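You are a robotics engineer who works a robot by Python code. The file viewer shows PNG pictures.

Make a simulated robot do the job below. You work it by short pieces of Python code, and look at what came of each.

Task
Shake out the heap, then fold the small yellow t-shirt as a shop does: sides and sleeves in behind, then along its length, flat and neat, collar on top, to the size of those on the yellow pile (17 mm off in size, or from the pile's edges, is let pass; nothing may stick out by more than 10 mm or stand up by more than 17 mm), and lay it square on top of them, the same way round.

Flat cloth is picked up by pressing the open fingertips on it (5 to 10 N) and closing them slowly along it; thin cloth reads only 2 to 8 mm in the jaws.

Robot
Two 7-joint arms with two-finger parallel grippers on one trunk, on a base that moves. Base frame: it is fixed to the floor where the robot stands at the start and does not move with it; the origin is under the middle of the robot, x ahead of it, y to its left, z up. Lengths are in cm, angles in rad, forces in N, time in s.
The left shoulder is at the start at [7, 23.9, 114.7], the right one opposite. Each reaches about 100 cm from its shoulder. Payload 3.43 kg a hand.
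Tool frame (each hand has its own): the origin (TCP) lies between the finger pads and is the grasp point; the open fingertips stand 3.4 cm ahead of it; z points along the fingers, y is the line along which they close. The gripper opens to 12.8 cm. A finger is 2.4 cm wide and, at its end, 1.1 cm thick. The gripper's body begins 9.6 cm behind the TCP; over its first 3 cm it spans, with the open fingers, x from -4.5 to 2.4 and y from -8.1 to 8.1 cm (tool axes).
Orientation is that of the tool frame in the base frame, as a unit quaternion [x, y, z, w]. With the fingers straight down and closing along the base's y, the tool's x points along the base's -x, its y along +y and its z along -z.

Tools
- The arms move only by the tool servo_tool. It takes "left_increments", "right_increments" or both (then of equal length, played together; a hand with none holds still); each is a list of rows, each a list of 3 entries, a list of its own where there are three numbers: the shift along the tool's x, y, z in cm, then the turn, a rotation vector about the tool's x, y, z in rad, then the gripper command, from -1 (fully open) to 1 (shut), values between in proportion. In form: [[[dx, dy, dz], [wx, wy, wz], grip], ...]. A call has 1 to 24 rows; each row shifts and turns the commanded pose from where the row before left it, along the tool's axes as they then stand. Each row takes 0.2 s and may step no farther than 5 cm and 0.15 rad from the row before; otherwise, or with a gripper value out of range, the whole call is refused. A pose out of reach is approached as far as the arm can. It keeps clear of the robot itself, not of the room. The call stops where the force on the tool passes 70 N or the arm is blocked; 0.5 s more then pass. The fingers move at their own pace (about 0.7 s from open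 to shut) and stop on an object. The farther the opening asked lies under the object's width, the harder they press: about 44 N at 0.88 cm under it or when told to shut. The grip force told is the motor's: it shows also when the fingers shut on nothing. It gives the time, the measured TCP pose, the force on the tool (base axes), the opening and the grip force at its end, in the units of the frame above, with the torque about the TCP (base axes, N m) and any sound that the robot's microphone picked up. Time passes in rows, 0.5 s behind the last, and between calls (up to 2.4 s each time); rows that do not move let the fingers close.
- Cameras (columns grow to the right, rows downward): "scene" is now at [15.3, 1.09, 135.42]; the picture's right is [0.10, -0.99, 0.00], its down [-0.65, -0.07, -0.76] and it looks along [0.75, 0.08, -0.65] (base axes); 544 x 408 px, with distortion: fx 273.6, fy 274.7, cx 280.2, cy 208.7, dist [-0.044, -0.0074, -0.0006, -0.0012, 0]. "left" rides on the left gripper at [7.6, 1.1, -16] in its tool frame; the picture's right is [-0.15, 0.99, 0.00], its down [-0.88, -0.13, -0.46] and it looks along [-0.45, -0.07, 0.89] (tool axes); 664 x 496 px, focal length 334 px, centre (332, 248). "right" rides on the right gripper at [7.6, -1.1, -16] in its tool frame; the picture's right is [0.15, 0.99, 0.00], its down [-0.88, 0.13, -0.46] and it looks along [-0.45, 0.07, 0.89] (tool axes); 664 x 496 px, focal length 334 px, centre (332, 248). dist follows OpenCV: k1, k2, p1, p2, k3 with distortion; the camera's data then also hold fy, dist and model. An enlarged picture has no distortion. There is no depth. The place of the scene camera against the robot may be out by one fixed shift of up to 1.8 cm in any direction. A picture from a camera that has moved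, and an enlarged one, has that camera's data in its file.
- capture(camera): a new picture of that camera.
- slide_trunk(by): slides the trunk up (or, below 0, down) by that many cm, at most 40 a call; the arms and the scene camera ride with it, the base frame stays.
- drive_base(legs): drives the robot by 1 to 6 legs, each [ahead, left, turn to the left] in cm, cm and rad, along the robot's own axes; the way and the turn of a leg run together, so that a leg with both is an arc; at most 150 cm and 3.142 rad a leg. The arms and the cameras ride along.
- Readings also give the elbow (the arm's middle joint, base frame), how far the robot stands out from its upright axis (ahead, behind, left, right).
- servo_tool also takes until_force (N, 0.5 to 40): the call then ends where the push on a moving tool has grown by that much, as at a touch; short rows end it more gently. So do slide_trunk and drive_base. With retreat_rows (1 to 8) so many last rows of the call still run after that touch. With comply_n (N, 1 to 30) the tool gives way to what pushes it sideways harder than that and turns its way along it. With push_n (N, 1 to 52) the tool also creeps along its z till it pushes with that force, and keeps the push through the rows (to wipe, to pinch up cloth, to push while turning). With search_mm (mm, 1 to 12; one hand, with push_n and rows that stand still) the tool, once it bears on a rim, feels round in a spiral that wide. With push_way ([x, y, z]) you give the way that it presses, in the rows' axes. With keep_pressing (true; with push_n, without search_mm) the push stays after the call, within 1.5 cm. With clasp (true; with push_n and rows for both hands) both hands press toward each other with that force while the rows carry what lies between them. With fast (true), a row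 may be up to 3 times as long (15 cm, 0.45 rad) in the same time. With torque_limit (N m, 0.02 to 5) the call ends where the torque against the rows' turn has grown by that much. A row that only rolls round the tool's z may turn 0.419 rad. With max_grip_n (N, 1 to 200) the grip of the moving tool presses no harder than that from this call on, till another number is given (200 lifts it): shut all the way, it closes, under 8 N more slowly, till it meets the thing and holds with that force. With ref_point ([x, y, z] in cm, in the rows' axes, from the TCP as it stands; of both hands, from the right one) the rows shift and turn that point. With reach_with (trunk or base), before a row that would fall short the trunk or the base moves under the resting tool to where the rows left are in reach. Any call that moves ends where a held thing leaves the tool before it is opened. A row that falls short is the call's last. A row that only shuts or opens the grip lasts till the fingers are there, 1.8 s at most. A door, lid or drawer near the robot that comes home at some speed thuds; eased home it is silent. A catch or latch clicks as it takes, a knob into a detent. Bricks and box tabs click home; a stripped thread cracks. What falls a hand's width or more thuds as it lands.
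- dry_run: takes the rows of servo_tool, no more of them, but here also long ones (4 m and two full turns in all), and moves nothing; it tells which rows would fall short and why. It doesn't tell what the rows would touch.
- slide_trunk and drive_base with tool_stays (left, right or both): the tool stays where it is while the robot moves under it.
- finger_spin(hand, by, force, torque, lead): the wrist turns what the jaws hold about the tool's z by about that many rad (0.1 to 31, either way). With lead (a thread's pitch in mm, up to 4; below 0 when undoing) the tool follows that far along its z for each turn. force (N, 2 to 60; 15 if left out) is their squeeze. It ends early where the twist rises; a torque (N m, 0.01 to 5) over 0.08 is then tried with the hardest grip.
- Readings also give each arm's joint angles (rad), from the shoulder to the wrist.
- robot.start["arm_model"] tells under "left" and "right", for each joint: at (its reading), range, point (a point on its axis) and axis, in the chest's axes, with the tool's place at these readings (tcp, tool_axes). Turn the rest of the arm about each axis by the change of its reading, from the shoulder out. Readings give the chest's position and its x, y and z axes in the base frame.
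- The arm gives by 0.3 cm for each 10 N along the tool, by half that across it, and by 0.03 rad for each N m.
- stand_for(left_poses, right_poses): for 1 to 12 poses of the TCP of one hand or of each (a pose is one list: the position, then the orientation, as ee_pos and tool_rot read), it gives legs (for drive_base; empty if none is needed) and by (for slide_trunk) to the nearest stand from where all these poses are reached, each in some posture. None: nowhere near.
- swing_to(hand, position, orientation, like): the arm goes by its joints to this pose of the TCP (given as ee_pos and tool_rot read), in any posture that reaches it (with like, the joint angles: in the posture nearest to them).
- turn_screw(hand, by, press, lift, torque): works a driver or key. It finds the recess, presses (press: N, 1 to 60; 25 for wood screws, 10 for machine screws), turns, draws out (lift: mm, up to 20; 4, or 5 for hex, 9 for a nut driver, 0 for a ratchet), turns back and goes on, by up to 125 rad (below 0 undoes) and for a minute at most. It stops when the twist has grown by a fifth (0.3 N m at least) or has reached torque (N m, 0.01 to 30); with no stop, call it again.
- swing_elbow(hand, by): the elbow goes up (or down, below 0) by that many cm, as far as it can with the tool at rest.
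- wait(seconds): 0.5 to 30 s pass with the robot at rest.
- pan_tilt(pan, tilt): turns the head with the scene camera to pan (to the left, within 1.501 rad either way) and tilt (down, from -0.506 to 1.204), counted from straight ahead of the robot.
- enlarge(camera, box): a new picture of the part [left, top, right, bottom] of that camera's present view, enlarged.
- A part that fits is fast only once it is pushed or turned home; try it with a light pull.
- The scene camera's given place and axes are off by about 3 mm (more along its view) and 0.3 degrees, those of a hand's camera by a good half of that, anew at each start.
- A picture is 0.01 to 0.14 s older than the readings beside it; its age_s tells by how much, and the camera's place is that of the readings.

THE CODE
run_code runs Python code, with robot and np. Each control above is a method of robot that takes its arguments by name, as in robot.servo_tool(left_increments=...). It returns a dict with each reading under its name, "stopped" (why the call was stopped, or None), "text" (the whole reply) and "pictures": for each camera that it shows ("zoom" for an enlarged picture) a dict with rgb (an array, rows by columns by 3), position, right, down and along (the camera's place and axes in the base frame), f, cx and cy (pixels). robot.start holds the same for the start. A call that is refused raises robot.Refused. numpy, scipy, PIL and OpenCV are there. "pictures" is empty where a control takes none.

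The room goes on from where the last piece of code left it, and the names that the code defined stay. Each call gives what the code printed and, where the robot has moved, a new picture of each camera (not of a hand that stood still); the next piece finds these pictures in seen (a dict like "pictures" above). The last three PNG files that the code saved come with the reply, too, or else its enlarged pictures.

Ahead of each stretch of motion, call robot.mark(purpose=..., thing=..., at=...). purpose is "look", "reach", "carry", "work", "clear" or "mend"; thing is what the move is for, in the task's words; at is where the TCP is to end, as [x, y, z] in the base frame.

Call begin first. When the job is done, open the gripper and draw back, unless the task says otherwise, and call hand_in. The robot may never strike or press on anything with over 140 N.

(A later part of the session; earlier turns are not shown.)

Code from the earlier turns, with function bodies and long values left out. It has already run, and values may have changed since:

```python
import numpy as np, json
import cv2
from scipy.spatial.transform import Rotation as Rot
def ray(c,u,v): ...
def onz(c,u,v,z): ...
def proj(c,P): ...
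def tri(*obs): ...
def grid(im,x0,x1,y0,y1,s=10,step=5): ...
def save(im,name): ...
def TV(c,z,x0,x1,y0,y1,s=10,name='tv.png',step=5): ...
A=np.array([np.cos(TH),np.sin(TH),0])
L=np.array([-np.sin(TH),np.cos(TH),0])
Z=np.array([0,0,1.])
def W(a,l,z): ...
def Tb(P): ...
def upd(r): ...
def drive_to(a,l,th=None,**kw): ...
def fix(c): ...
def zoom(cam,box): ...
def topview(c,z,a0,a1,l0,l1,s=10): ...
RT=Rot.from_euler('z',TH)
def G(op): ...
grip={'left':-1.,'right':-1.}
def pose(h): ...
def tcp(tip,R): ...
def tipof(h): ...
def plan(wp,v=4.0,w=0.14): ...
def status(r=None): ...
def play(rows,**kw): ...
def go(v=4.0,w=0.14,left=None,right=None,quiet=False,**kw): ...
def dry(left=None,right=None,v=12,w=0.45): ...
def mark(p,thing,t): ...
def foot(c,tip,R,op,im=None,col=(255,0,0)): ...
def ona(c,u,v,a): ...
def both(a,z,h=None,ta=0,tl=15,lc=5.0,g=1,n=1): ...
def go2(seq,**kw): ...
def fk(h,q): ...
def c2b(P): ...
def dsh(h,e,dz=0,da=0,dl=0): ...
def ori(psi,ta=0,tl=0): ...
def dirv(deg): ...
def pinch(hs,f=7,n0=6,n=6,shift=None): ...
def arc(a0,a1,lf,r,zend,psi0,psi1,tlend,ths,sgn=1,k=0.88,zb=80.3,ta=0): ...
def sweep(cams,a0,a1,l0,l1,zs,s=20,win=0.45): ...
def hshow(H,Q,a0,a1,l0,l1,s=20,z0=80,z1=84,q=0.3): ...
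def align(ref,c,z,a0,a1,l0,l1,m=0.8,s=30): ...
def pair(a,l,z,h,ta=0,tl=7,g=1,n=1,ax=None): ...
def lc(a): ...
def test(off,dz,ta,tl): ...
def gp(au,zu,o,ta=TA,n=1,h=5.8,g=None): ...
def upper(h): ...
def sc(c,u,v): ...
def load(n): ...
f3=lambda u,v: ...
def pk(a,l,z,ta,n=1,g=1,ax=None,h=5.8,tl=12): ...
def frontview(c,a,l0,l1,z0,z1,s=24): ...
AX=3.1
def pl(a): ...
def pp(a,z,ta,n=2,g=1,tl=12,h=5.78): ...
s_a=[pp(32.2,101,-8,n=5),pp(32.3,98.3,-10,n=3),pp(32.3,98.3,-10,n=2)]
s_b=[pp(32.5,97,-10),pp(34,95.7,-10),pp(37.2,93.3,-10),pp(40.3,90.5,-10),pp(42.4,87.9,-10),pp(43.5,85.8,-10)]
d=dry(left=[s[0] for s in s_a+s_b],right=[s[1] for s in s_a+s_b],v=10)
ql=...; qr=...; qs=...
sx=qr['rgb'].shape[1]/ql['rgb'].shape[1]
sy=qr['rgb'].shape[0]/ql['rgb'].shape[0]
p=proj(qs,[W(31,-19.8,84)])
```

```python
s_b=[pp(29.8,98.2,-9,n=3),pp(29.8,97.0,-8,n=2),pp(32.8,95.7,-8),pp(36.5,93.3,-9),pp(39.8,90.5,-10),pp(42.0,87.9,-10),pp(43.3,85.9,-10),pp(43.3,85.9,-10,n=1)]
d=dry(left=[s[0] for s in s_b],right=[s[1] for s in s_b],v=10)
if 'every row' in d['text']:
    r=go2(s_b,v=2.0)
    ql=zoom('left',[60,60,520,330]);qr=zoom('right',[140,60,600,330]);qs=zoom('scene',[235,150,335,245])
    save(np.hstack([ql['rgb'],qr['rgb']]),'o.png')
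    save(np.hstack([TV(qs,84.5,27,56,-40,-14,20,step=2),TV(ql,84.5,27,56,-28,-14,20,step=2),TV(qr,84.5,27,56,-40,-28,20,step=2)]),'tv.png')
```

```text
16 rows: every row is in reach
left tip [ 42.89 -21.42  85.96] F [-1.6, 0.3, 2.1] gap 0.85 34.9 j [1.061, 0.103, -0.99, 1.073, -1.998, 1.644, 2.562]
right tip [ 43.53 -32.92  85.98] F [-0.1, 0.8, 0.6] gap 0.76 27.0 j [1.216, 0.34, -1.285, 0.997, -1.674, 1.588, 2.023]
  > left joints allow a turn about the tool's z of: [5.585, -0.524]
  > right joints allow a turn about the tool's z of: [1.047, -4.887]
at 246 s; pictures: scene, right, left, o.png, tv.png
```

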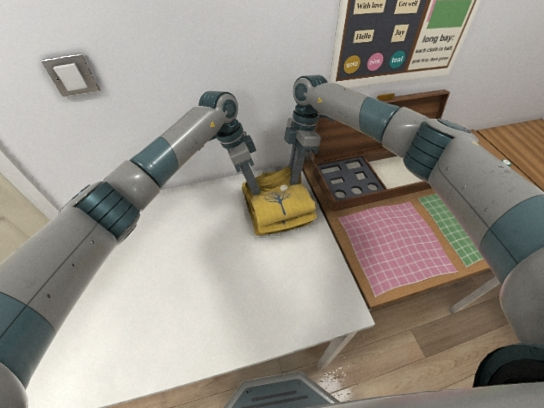

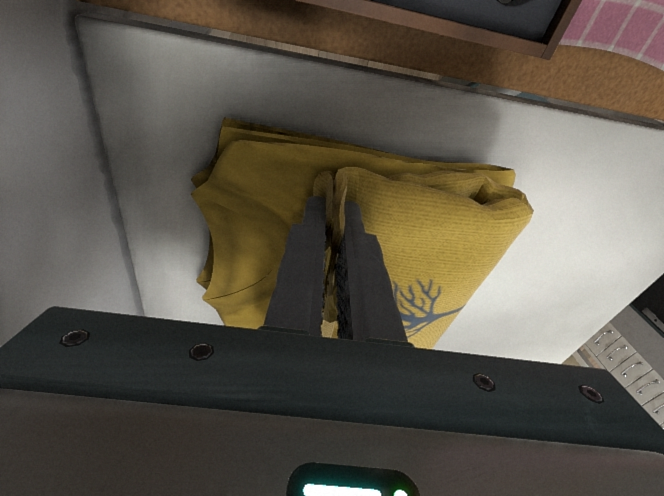

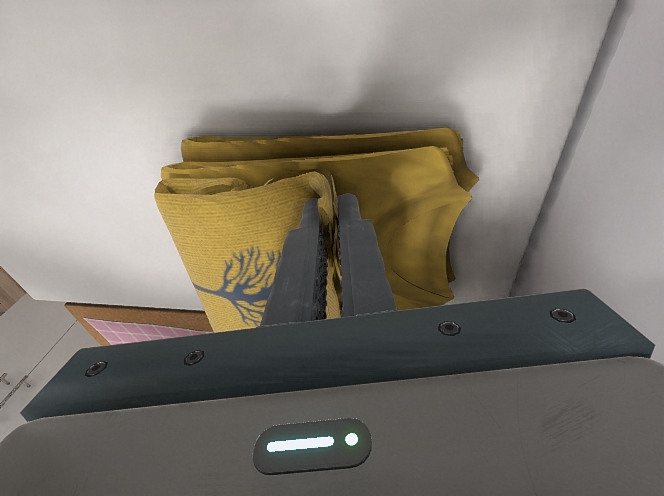

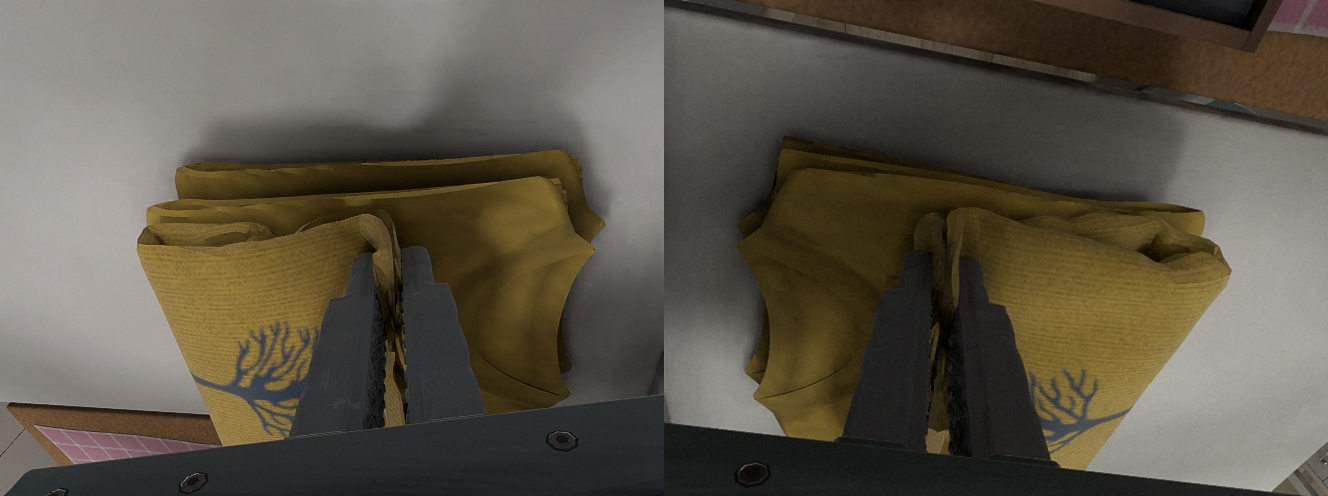

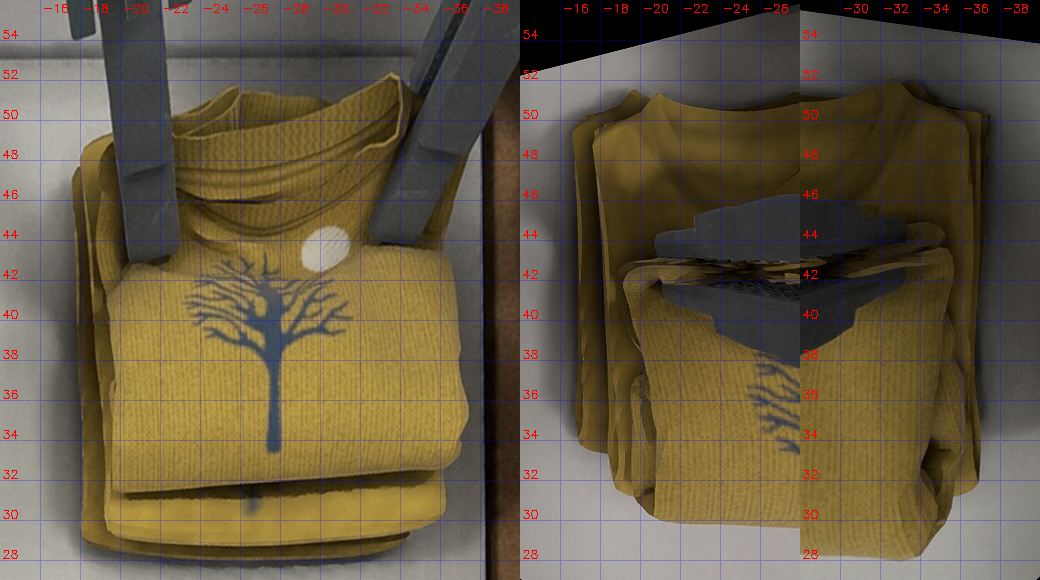

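```python
mark('clear','folded yellow t-shirt',(46,-19,96))
seq=[pp(44.6,86.2,-5,n=3,g=G(3.4)),pp(47.7,87.0,8,n=5,g=G(9.6)),pp(48.7,87.2,10,n=3,g=G(9.6)),pp(48.3,91,10,n=3,g=G(9.6),h=6.3),pp(44,96,5,n=3,g=G(9.6),h=9,tl=14)]
rows=plan({'left':[s[0] for s in seq],'right':[s[1] for s in seq]},2.5,0.14)
for h in rows:
    gs=[x[2] for x in rows[h]]
    gs=[G(1.5)]+[min(g,G(1.5)) for g in gs[:-1]]
    for x,g in zip(rows[h],gs): x[2]=float(g)
t=robot.dry_run(left_increments=rows['left'],right_increments=rows['right'])['text'];print(t)
if 'every row' in t:
    r=play(rows);status(r)
    ql=zoom('left',[140,60,480,330]);qr=zoom('right',[180,60,520,330]);qs=zoom('scene',[235,155,335,245])
    save(np.hstack([ql['rgb'],qr['rgb']]),'o.png');save(cv2.resize(qs['rgb'],None,fx=1.6,fy=1.6,interpolation=cv2.INTER_CUBIC),'o2.png')
    save(np.hstack([TV(c,85,27,56,-39,-15,18,step=2) for c in(qs,ql,qr)]),'tv.png')
```

```text
every row is in reach
left tip [ 43.53 -18.21  95.86] F [-0.4, 0.2, -0.3] gap 9.58 0.2 j [1.098, 0.265, -0.977, 1.527, -2.086, 1.695, 2.751]
right tip [ 44.5  -36.11  95.92] F [1.4, 0.9, 0.0] gap 9.58 0.0 j [1.271, 0.564, -1.211, 1.395, -1.71, 1.503, 2.15]
  > left joints allow a turn about the tool's z of: [5.76, -0.524]
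  > right joints allow a turn about the tool's z of: [0.873, -5.061]
at 250 s; pictures: scene, right, left, o.png, o2.png, tv.png
```

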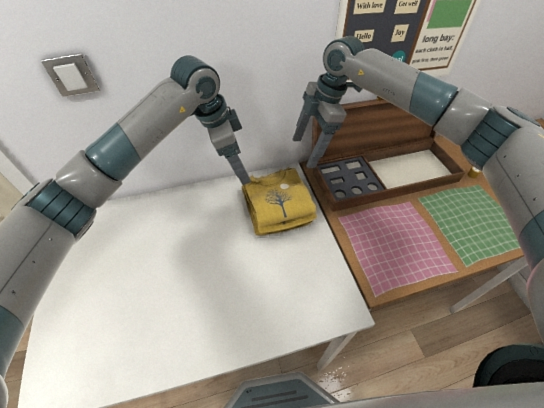

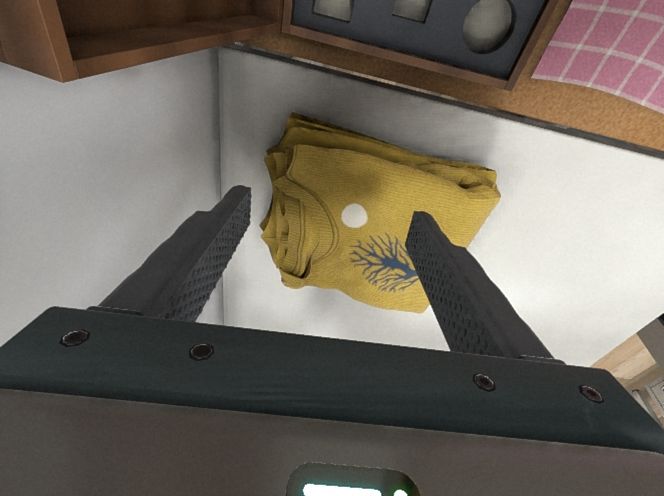

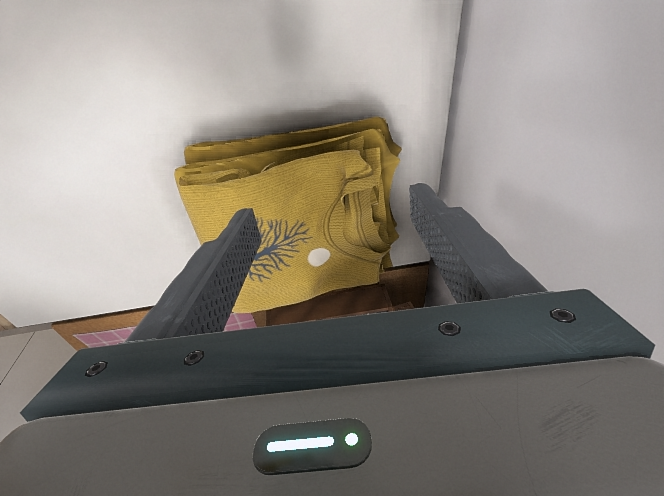

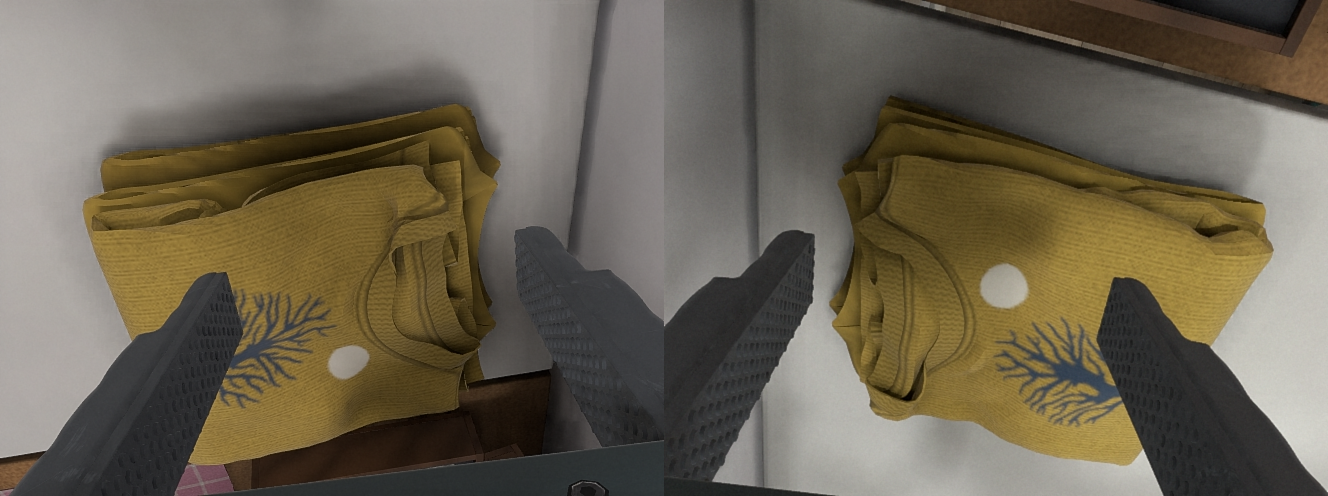

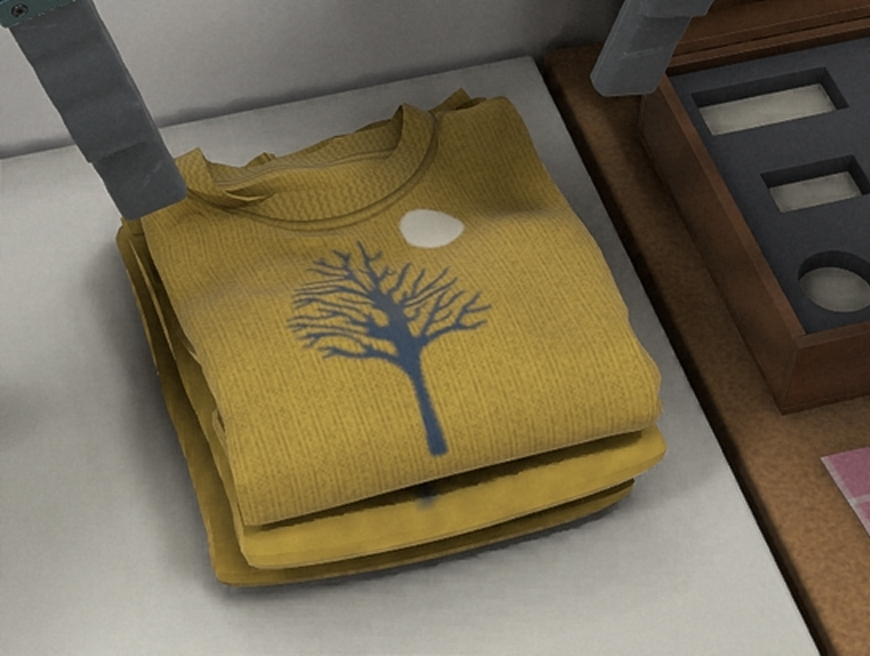

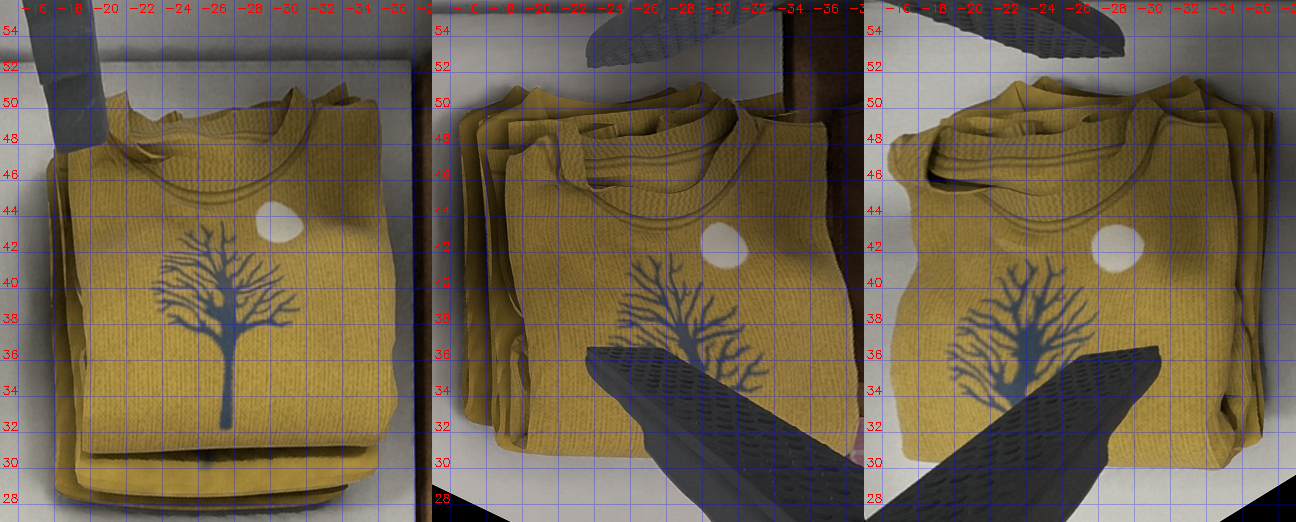

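```python
e1=zoom('left',[295,125,415,285]);e2=zoom('right',[250,130,390,300]);e3=zoom('left',[160,130,330,310])
save(np.hstack([e1['rgb'],cv2.resize(e2['rgb'],(int(e2['rgb'].shape[1]),e1['rgb'].shape[0]))]),'o.png');print(e1['rgb'].shape,e2['rgb'].shape)
box=(28,54,-39,-16);zs=np.arange(83,90,0.08)
H,Q=sweep([ql,qr],*box,zs,s=24,win=0.6)
save(np.hstack([hshow(H,Q,*box,s=24,z0=83,z1=89,q=0.25),grid(topview(qs,86,*box,24),*box,24,2)]),'o2.png')
```

```text
(496, 664, 3) (496, 664, 3)
at 250 s; pictures: o.png, o2.png
```

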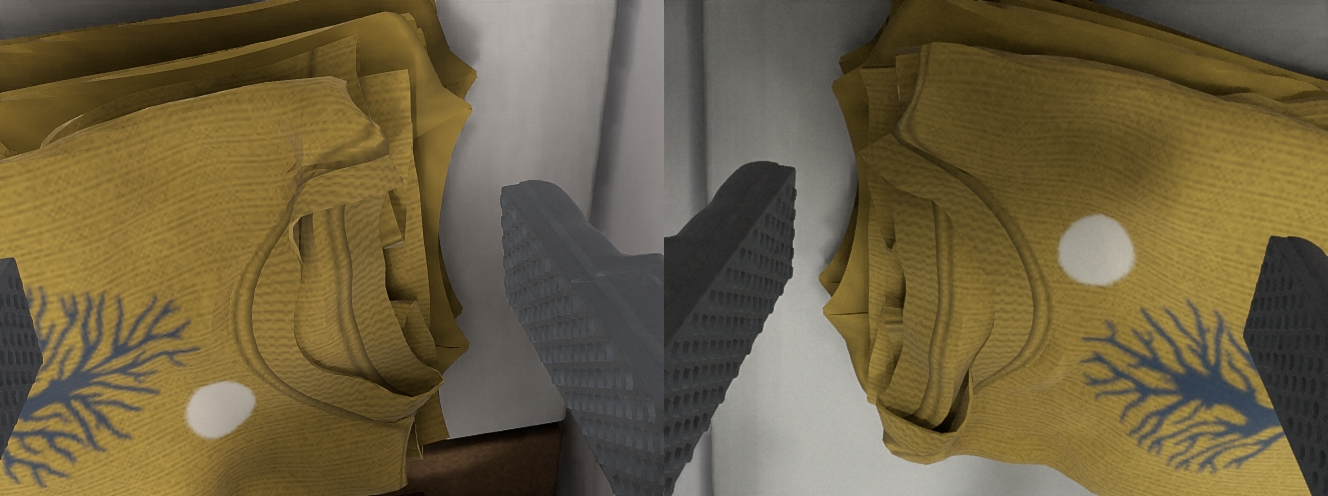

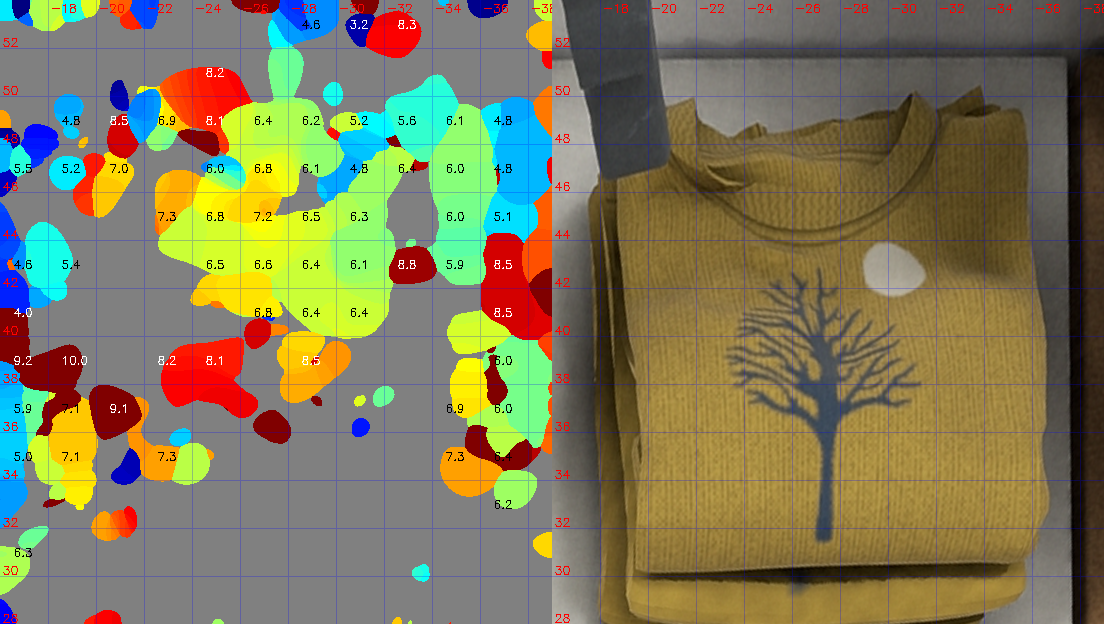

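```python
q2=lambda u,v:(qs,(u+.5)/1.6-.5,(v+.5)/1.6-.5)
for n,o in {'colR':((e1,443,380),(e2,196,152),q2(403,103)),'logo':((e1,221,409),(e2,433,250),q2(431,228)),'colL':((e1,402,180),q2(199,148)),'colL2':((e1,402,180),(e2,221,428)),'shR':((e1,405,487),(e2,260,44),q2(505,98)),'shL':((e1,345,80),(e2,262,463)),
 'neck':((e1,232,300),(e2,387,315),q2(330,230)),'hemR':((e1,448,438),(e2,197,68),q2(462,88)),'flapL':((e1,416,300),(e2,238,320)),
 'nearL':((ql,93,232),(qr,1137-664,465),q2(240,520)),'nearR':((ql,195,463),(qr,1271-664,252),q2(660,410)),'branch':((ql,333,324),(qr,997-664,343))}.items():
    X,e=tri(*o);print(n,Tb(X),e)
for z in(83.5,84.5): print(z,Tb(onz(e1,356,35,z)),Tb(onz(e1,409,70,z)),Tb(onz(e2,232,55,z)))
```

```text
colR [ 50.51 -31.1   85.58] [0.14, 0.07, 0.13]
logo [ 42.36 -30.07  86.36] [0.07, 0.05, 0.06]
colL [ 48.6  -21.71  87.15] [0.1, 0.1]
colL2 [ 48.23 -21.12  87.97] [0.12, 0.12]
shR [ 48.91 -35.46  86.27] [0.03, 0.06, 0.08]
shL [ 46.73 -18.47  86.88] [0.31, 0.31]
neck [ 43.36 -26.18  85.79] [0.23, 0.33, 0.4]
hemR [ 50.75 -33.96  85.58] [0.08, 0.04, 0.05]
flapL [ 48.56 -25.84  87.3 ] [0.39, 0.39]
nearL [ 30.97 -19.44  86.19] [0.63, 0.45, 0.48]
nearR [ 31.23 -35.95  86.71] [0.61, 0.36, 0.43]
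branch [ 41.85 -26.64  86.91] [0.01, 0.01]
83.5 [ 48.01 -18.69  83.5 ] [ 49.62 -20.02  83.5 ] [ 50.15 -33.62  83.5 ]
84.5 [ 47.83 -18.27  84.5 ] [ 49.38 -19.55  84.5 ] [ 49.97 -34.11  84.5 ]
at 250 s; pictures: none, as the robot has not moved
```

```python
mark('work','smooth the folded yellow t-shirt flat',(39.6,-21.4,84.8))
seq=[pp(39.6,90.5,0,n=3,g=G(9.6),h=5.9,tl=8),pp(39.6,86.0,0,n=4,g=G(9.6),h=5.9,tl=8)]
r=go2(seq,v=3,quiet=True)
rows={h:[[[0,0,0],[0,0,0],grip[h]]]*8 for h in('left','right')}
r=play(rows,push_n=5);status(r)
ql=zoom('left',[140,60,520,330]);qr=zoom('right',[140,60,520,330]);save(np.hstack([ql['rgb'],qr['rgb']]),'o.png')
```

```text
left tip [ 39.29 -21.54  85.56] F [-0.6, 0.6, 2.0] gap 9.58 0.1 j [1.009, 0.159, -1.089, 1.393, -2.152, 1.66, 2.773]
right tip [ 39.87 -33.12  85.42] F [0.6, 0.1, 2.5] gap 9.56 0.0 j [1.159, 0.504, -1.312, 1.426, -1.82, 1.477, 2.267]
  > left joints allow a turn about the tool's z of: [5.934, -0.698]
  > right joints allow a turn about the tool's z of: [0.698, -5.236]
at 254 s; pictures: scene, right, left, o.png
```

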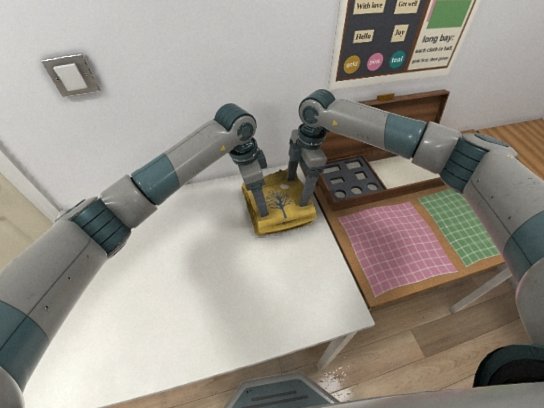

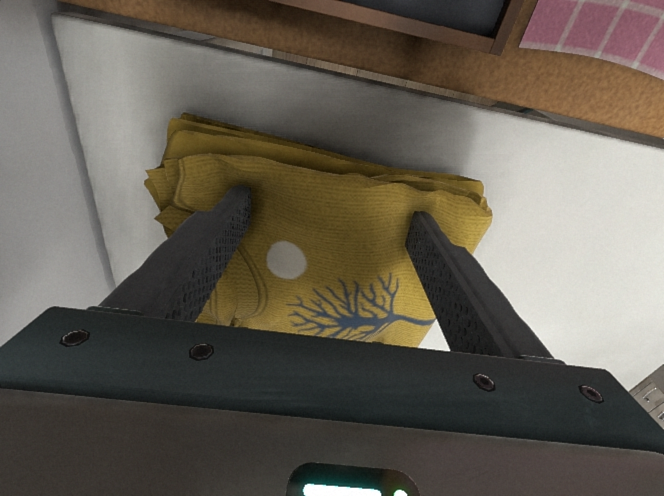

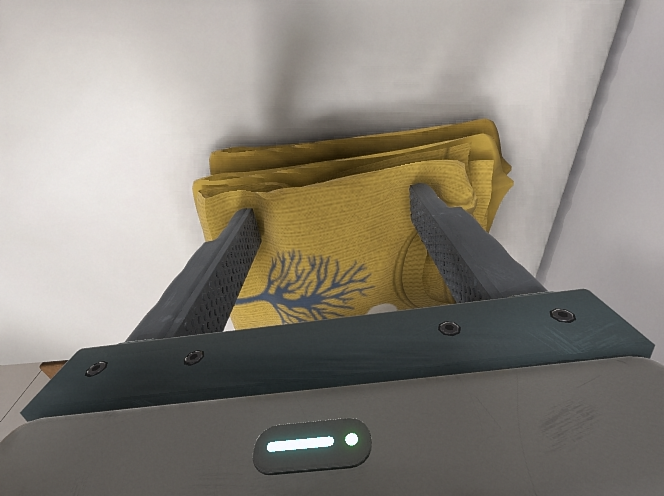

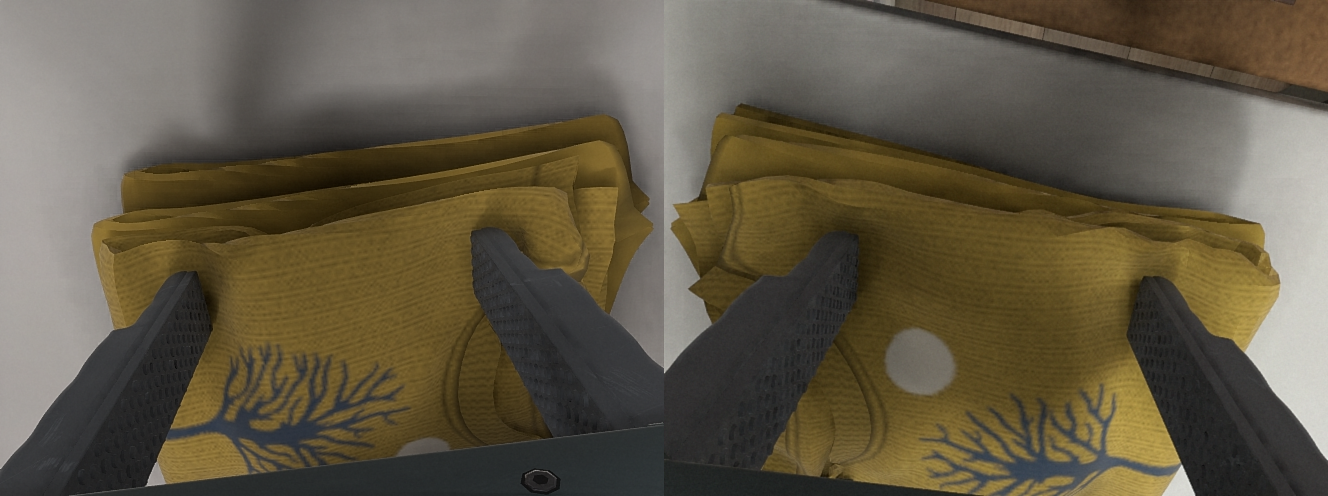

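```python
def shiftrows(h,d,g0,g1,n):
    s=[float(x) for x in pose(h)[1].inv().apply(d[0]*A+d[1]*L+d[2]*Z)/n]
    gs=[g0]+[g0+(g1-g0)*(k+1)/n for k in range(n)]
    return [[s if k<n else [0,0,0],[0,0,0],float(gs[k])] for k in range(n+1)]
rows={h:shiftrows(h,(1.55,0.08,0),grip[h],G(12.7),8) for h in('left','right')}
r=play(rows);status(r)
ql=zoom('left',[140,60,560,330]);qr=zoom('right',[100,60,520,330]);save(np.hstack([ql['rgb'],qr['rgb']]),'o.png')
qs=zoom('scene',[235,155,335,245]);TV(qs,86,27,56,-39,-15,22,step=2);
```

```text
left tip [ 40.7  -21.48  85.47] F [-1.3, 0.0, 1.6] gap 12.71 0.0 j [1.025, 0.148, -1.086, 1.333, -2.147, 1.644, 2.737]
right tip [ 41.27 -33.02  85.37] F [-0.4, 0.6, 2.8] gap 12.73 0.1 j [1.169, 0.478, -1.312, 1.367, -1.82, 1.471, 2.234]
  > left joints allow a turn about the tool's z of: [5.76, -0.698]
  > right joints allow a turn about the tool's z of: [1.222, -5.236]
at 257 s; pictures: scene, right, left, o.png, tv.png
```

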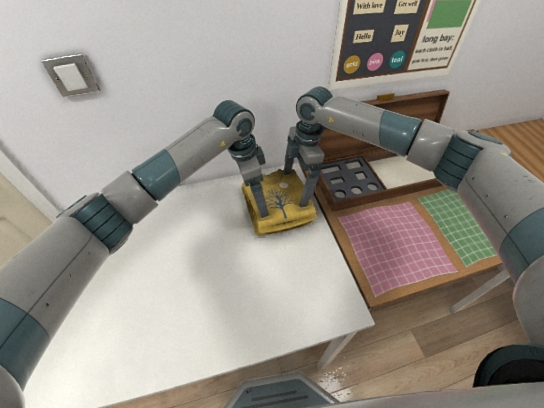

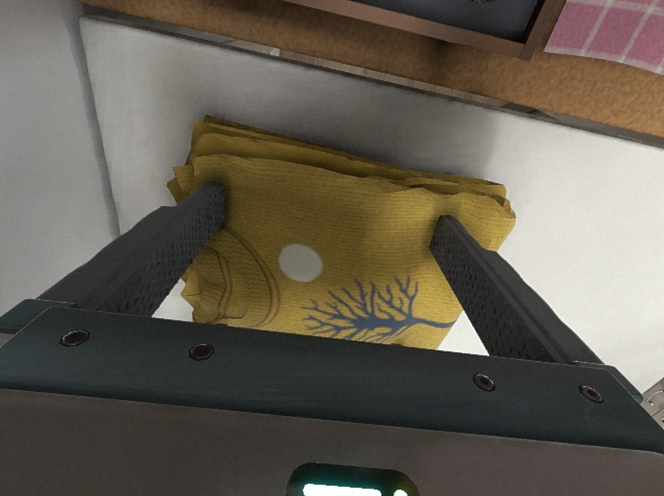

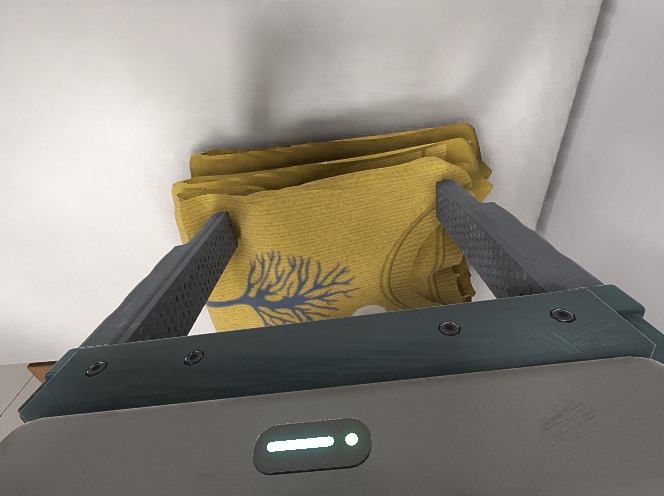

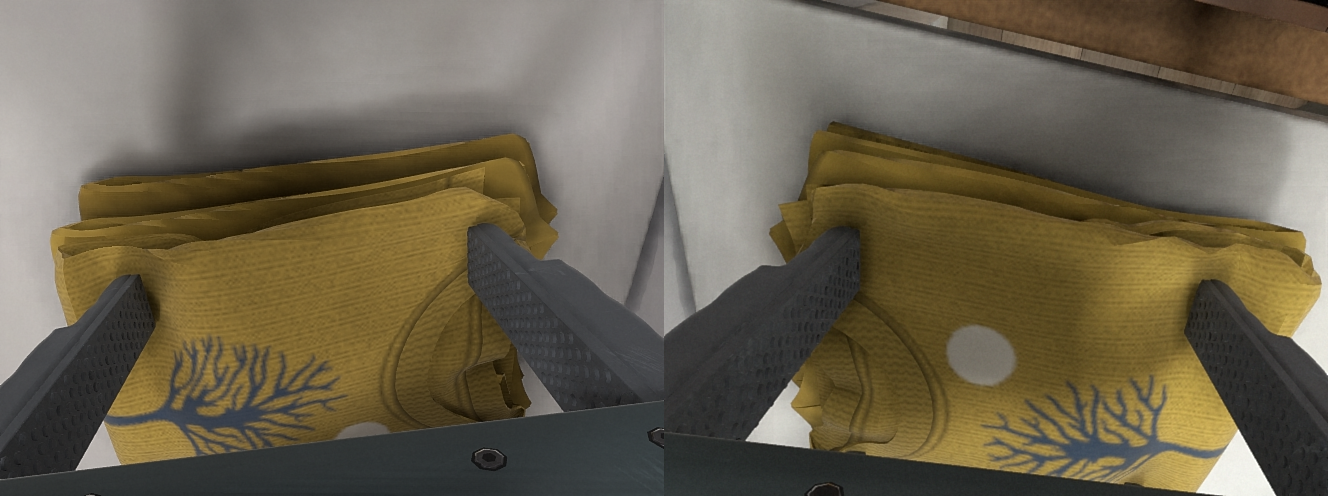

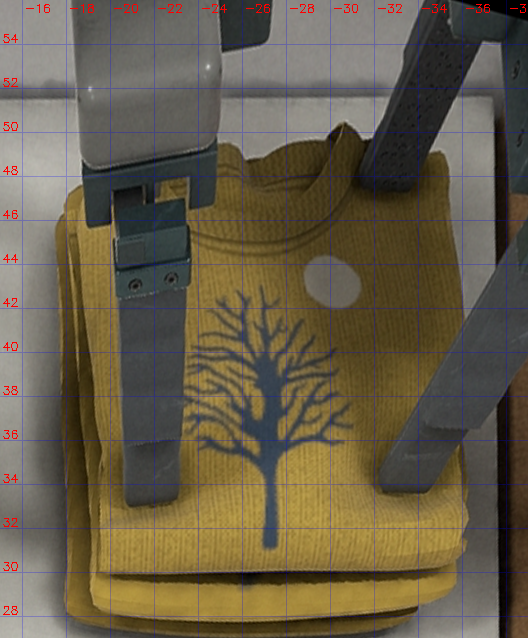

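```python
mark('clear','folded yellow t-shirt',(41,-17,96))
seq=[pp(41,89,0,n=3,g=G(12.7),h=5.9,tl=8),pp(41,96,3,n=3,g=G(12.7),h=10,tl=14)]
r=go2(seq,v=3)
def look():
    global ql,qr,qs
    ql=zoom('left',[170,90,470,330]);qr=zoom('right',[190,90,490,330]);qs=zoom('scene',[235,155,335,245])
    save(np.hstack([ql['rgb'],qr['rgb']]),'o.png');save(cv2.resize(qs['rgb'],None,fx=1.6,fy=1.6,interpolation=cv2.INTER_CUBIC),'o2.png')
    save(np.hstack([TV(c,86,27,56,-39,-15,18,step=2) for c in(qs,ql,qr)]),'tv.png')
look()
```

```text
left tip [ 40.46 -17.32  95.97] F [-1.0, 0.5, -0.2] gap 12.71 0.1 j [1.07, 0.297, -0.967, 1.623, -2.051, 1.737, 2.819]
right tip [ 41.6  -37.24  95.9 ] F [1.3, 0.8, -0.8] gap 12.74 0.0 j [1.251, 0.616, -1.199, 1.473, -1.682, 1.534, 2.187]
  > left joints allow a turn about the tool's z of: [5.934, -0.349]
  > right joints allow a turn about the tool's z of: [0.873, -5.061]
at 259 s; pictures: scene, right, left, o.png, o2.png, tv.png
```

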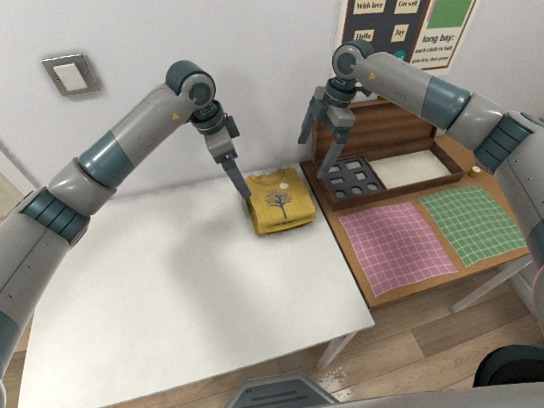

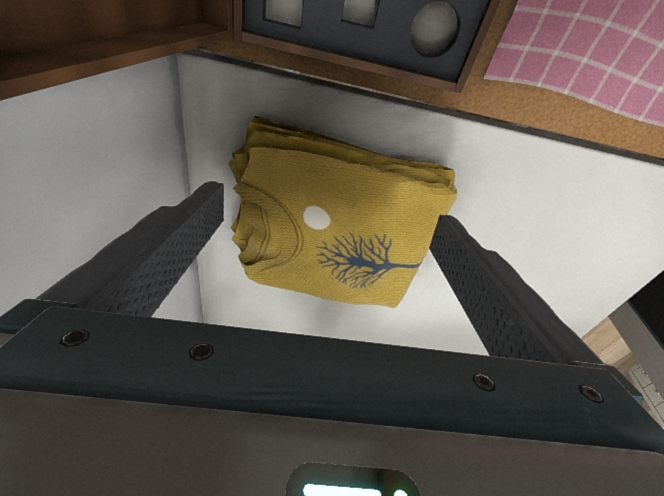

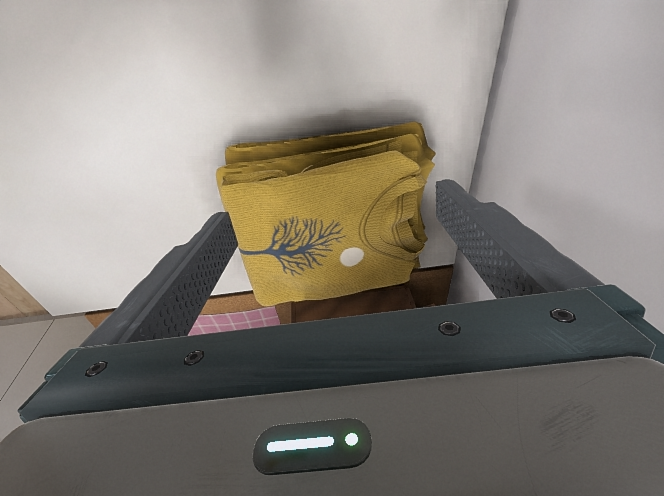

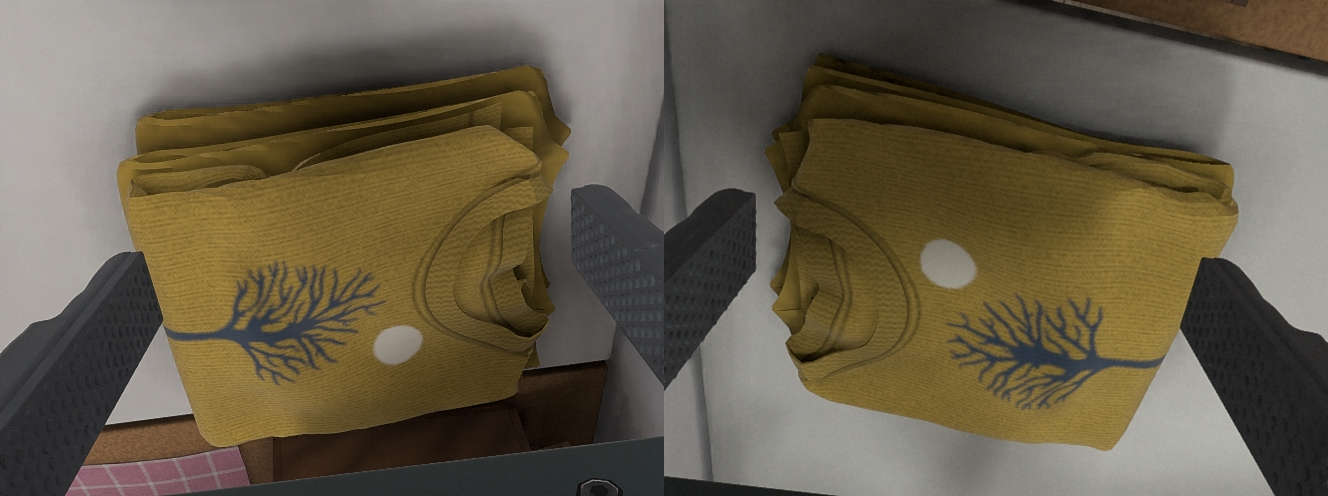

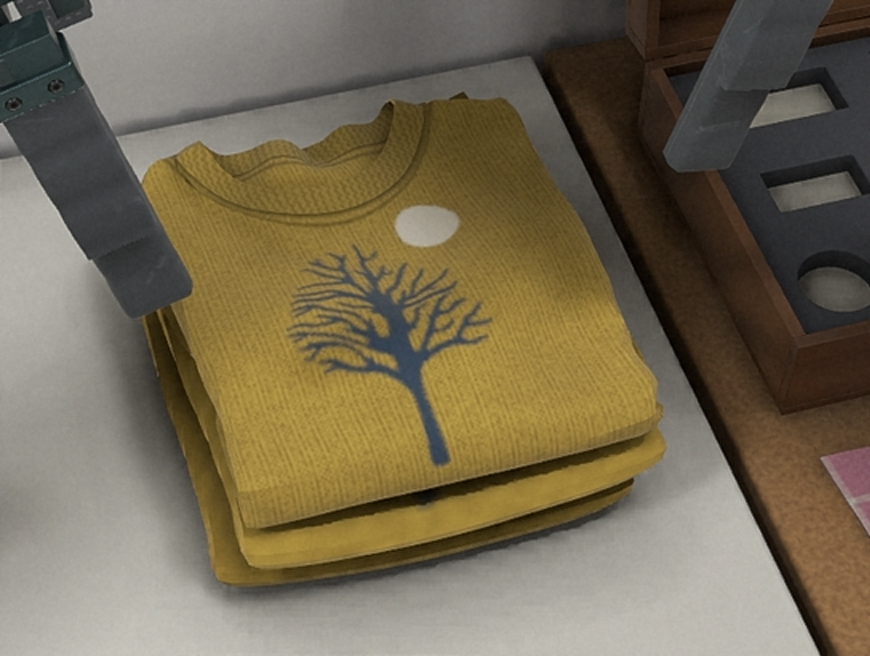

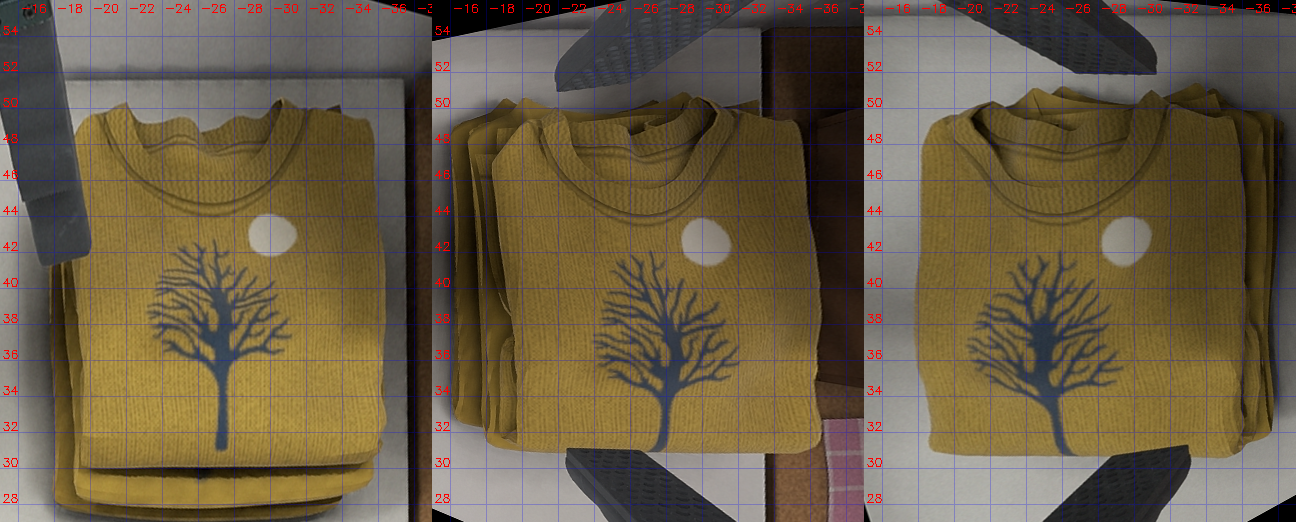

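```python
def sweep2(c1,c2,box,zs,s=24,win=0.6,das=(-.2,-.15,-.1,-.05,0,.05,.1,.15,.2)):
    best=None
    for da in das:
        c=dict(c2);c['position']=np.array(c2['position'])+da*A
        H,Q=sweep([c1,c],*box,zs[::2],s=s,win=win);m=np.mean(np.clip(Q,0,1)**2)
        if best is None or m>best[0]: best=(m,da)
    c=dict(c2);c['position']=np.array(c2['position'])+best[1]*A;print(best)
    return sweep([c1,c],*box,zs,s=s,win=win)
ql=zoom('left',[205,130,445,315]);qr=zoom('right',[222,130,467,315])
box=(28,54,-39,-16);zs=np.arange(84,89,0.05)
H,Q=sweep2(ql,qr,box,zs,win=0.8)
save(np.hstack([hshow(H,Q,*box,s=24,z0=84,z1=88.5,q=0.2),grid(topview(ql,86.3,*box,24),*box,24,2)]),'o2.png')
save(np.hstack([ql['rgb'],qr['rgb']]),'o.png')
```

```text
(np.float32(0.090748616), -0.1)
at 259 s; pictures: o2.png, o.png
```

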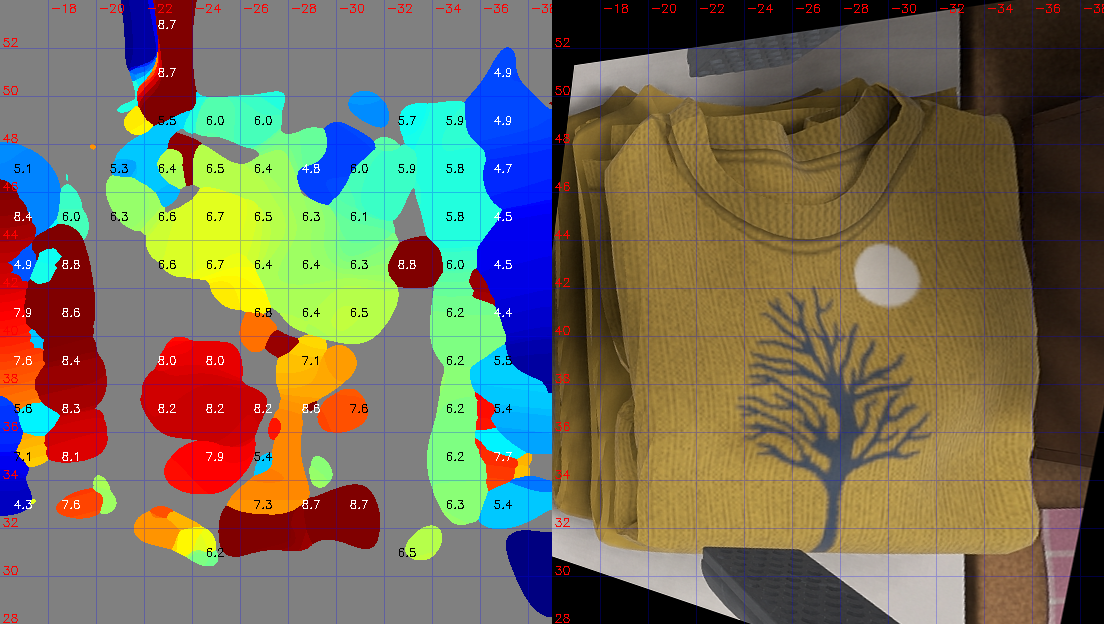

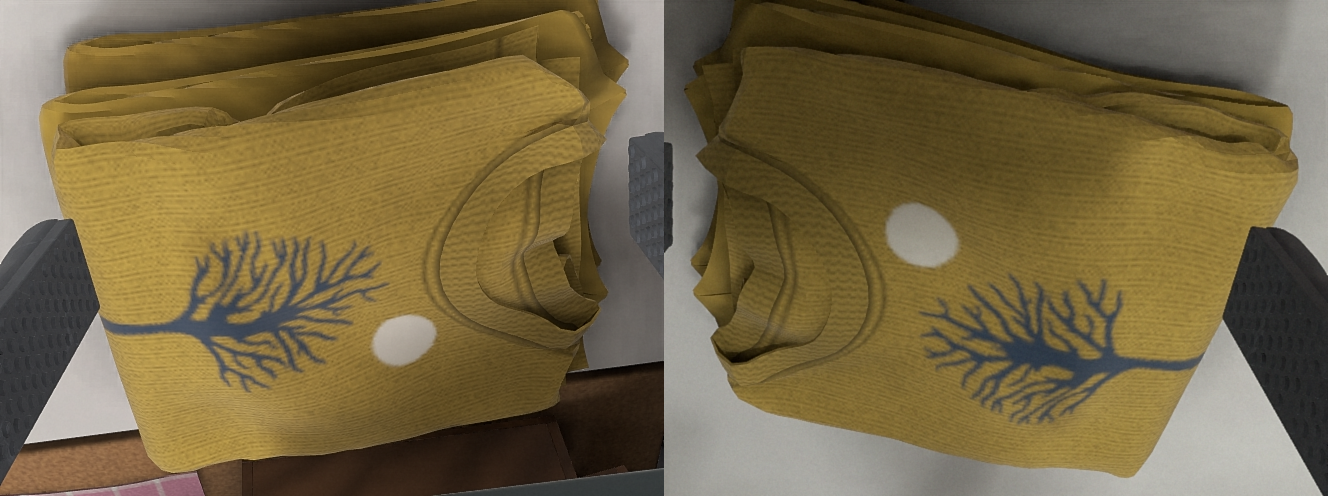

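```python
Rz=RT*Rot.from_euler('z',np.radians(AX))*RT.inv()
RLi=Rz*ori(-90,0,-3);RRi=Rz*ori(90,0,20)
wl=[((40.5,-24.3,91),RLi,G(6),4),((40.5,-24.5,86.3),RLi,G(6),4)]
wr=[((40.8,-32.5,91),RRi,G(6),4),((40.8,-31.2,86.5),RRi,G(6),4)]
d=dry(left=wl,right=wr)
if 'every row' in d['text']:
    mark('work','smooth the folded yellow t-shirt flat',(38,-24.6,85.4))
    r=go(left=wl,right=wr,v=3,quiet=True)
    r=play({h:[[[0,0,0],[0,0,0],grip[h]]]*8 for h in('left','right')},push_n=8);status(r)
    rows={h:shiftrows(h,(-2.45,-0.12,0),grip[h],G(10.9),11) for h in('left','right')}
    r=play(rows,push_n=8);status(r)
    ql=zoom('left',[140,60,560,330]);qr=zoom('right',[100,60,520,330]);save(np.hstack([ql['rgb'],qr['rgb']]),'o.png')
```

```text
8 rows: every row is in reach
left tip [ 40.55 -24.52  85.5 ] F [-0.2, -0.8, 4.9] gap 6.05 0.0 j [1.077, 0.04, -1.143, 1.203, -2.162, 1.676, 2.754]
right tip [ 40.81 -30.96  85.57] F [2.4, -0.6, 6.8] gap 5.99 0.0 j [1.105, 0.511, -1.22, 1.358, -1.703, 1.389, 2.147]
  > left joints allow a turn about the tool's z of: [5.76, -0.524]
  > right joints allow a turn about the tool's z of: [0.873, -5.061]
left tip [ 38.2  -24.69  85.16] F [1.9, -0.1, 6.5] gap 10.87 0.0 j [1.047, 0.058, -1.154, 1.297, -2.175, 1.698, 2.82]
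right tip [ 38.64 -30.84  85.36] F [6.4, 1.1, 8.5] gap 10.89 0.1 j [1.079, 0.555, -1.222, 1.456, -1.716, 1.375, 2.199]
  > left joints allow a turn about the tool's z of: [5.934, -0.524]
  > right joints allow a turn about the tool's z of: [0.873, -5.061]
at 266 s; pictures: scene, right, left, o.png
```

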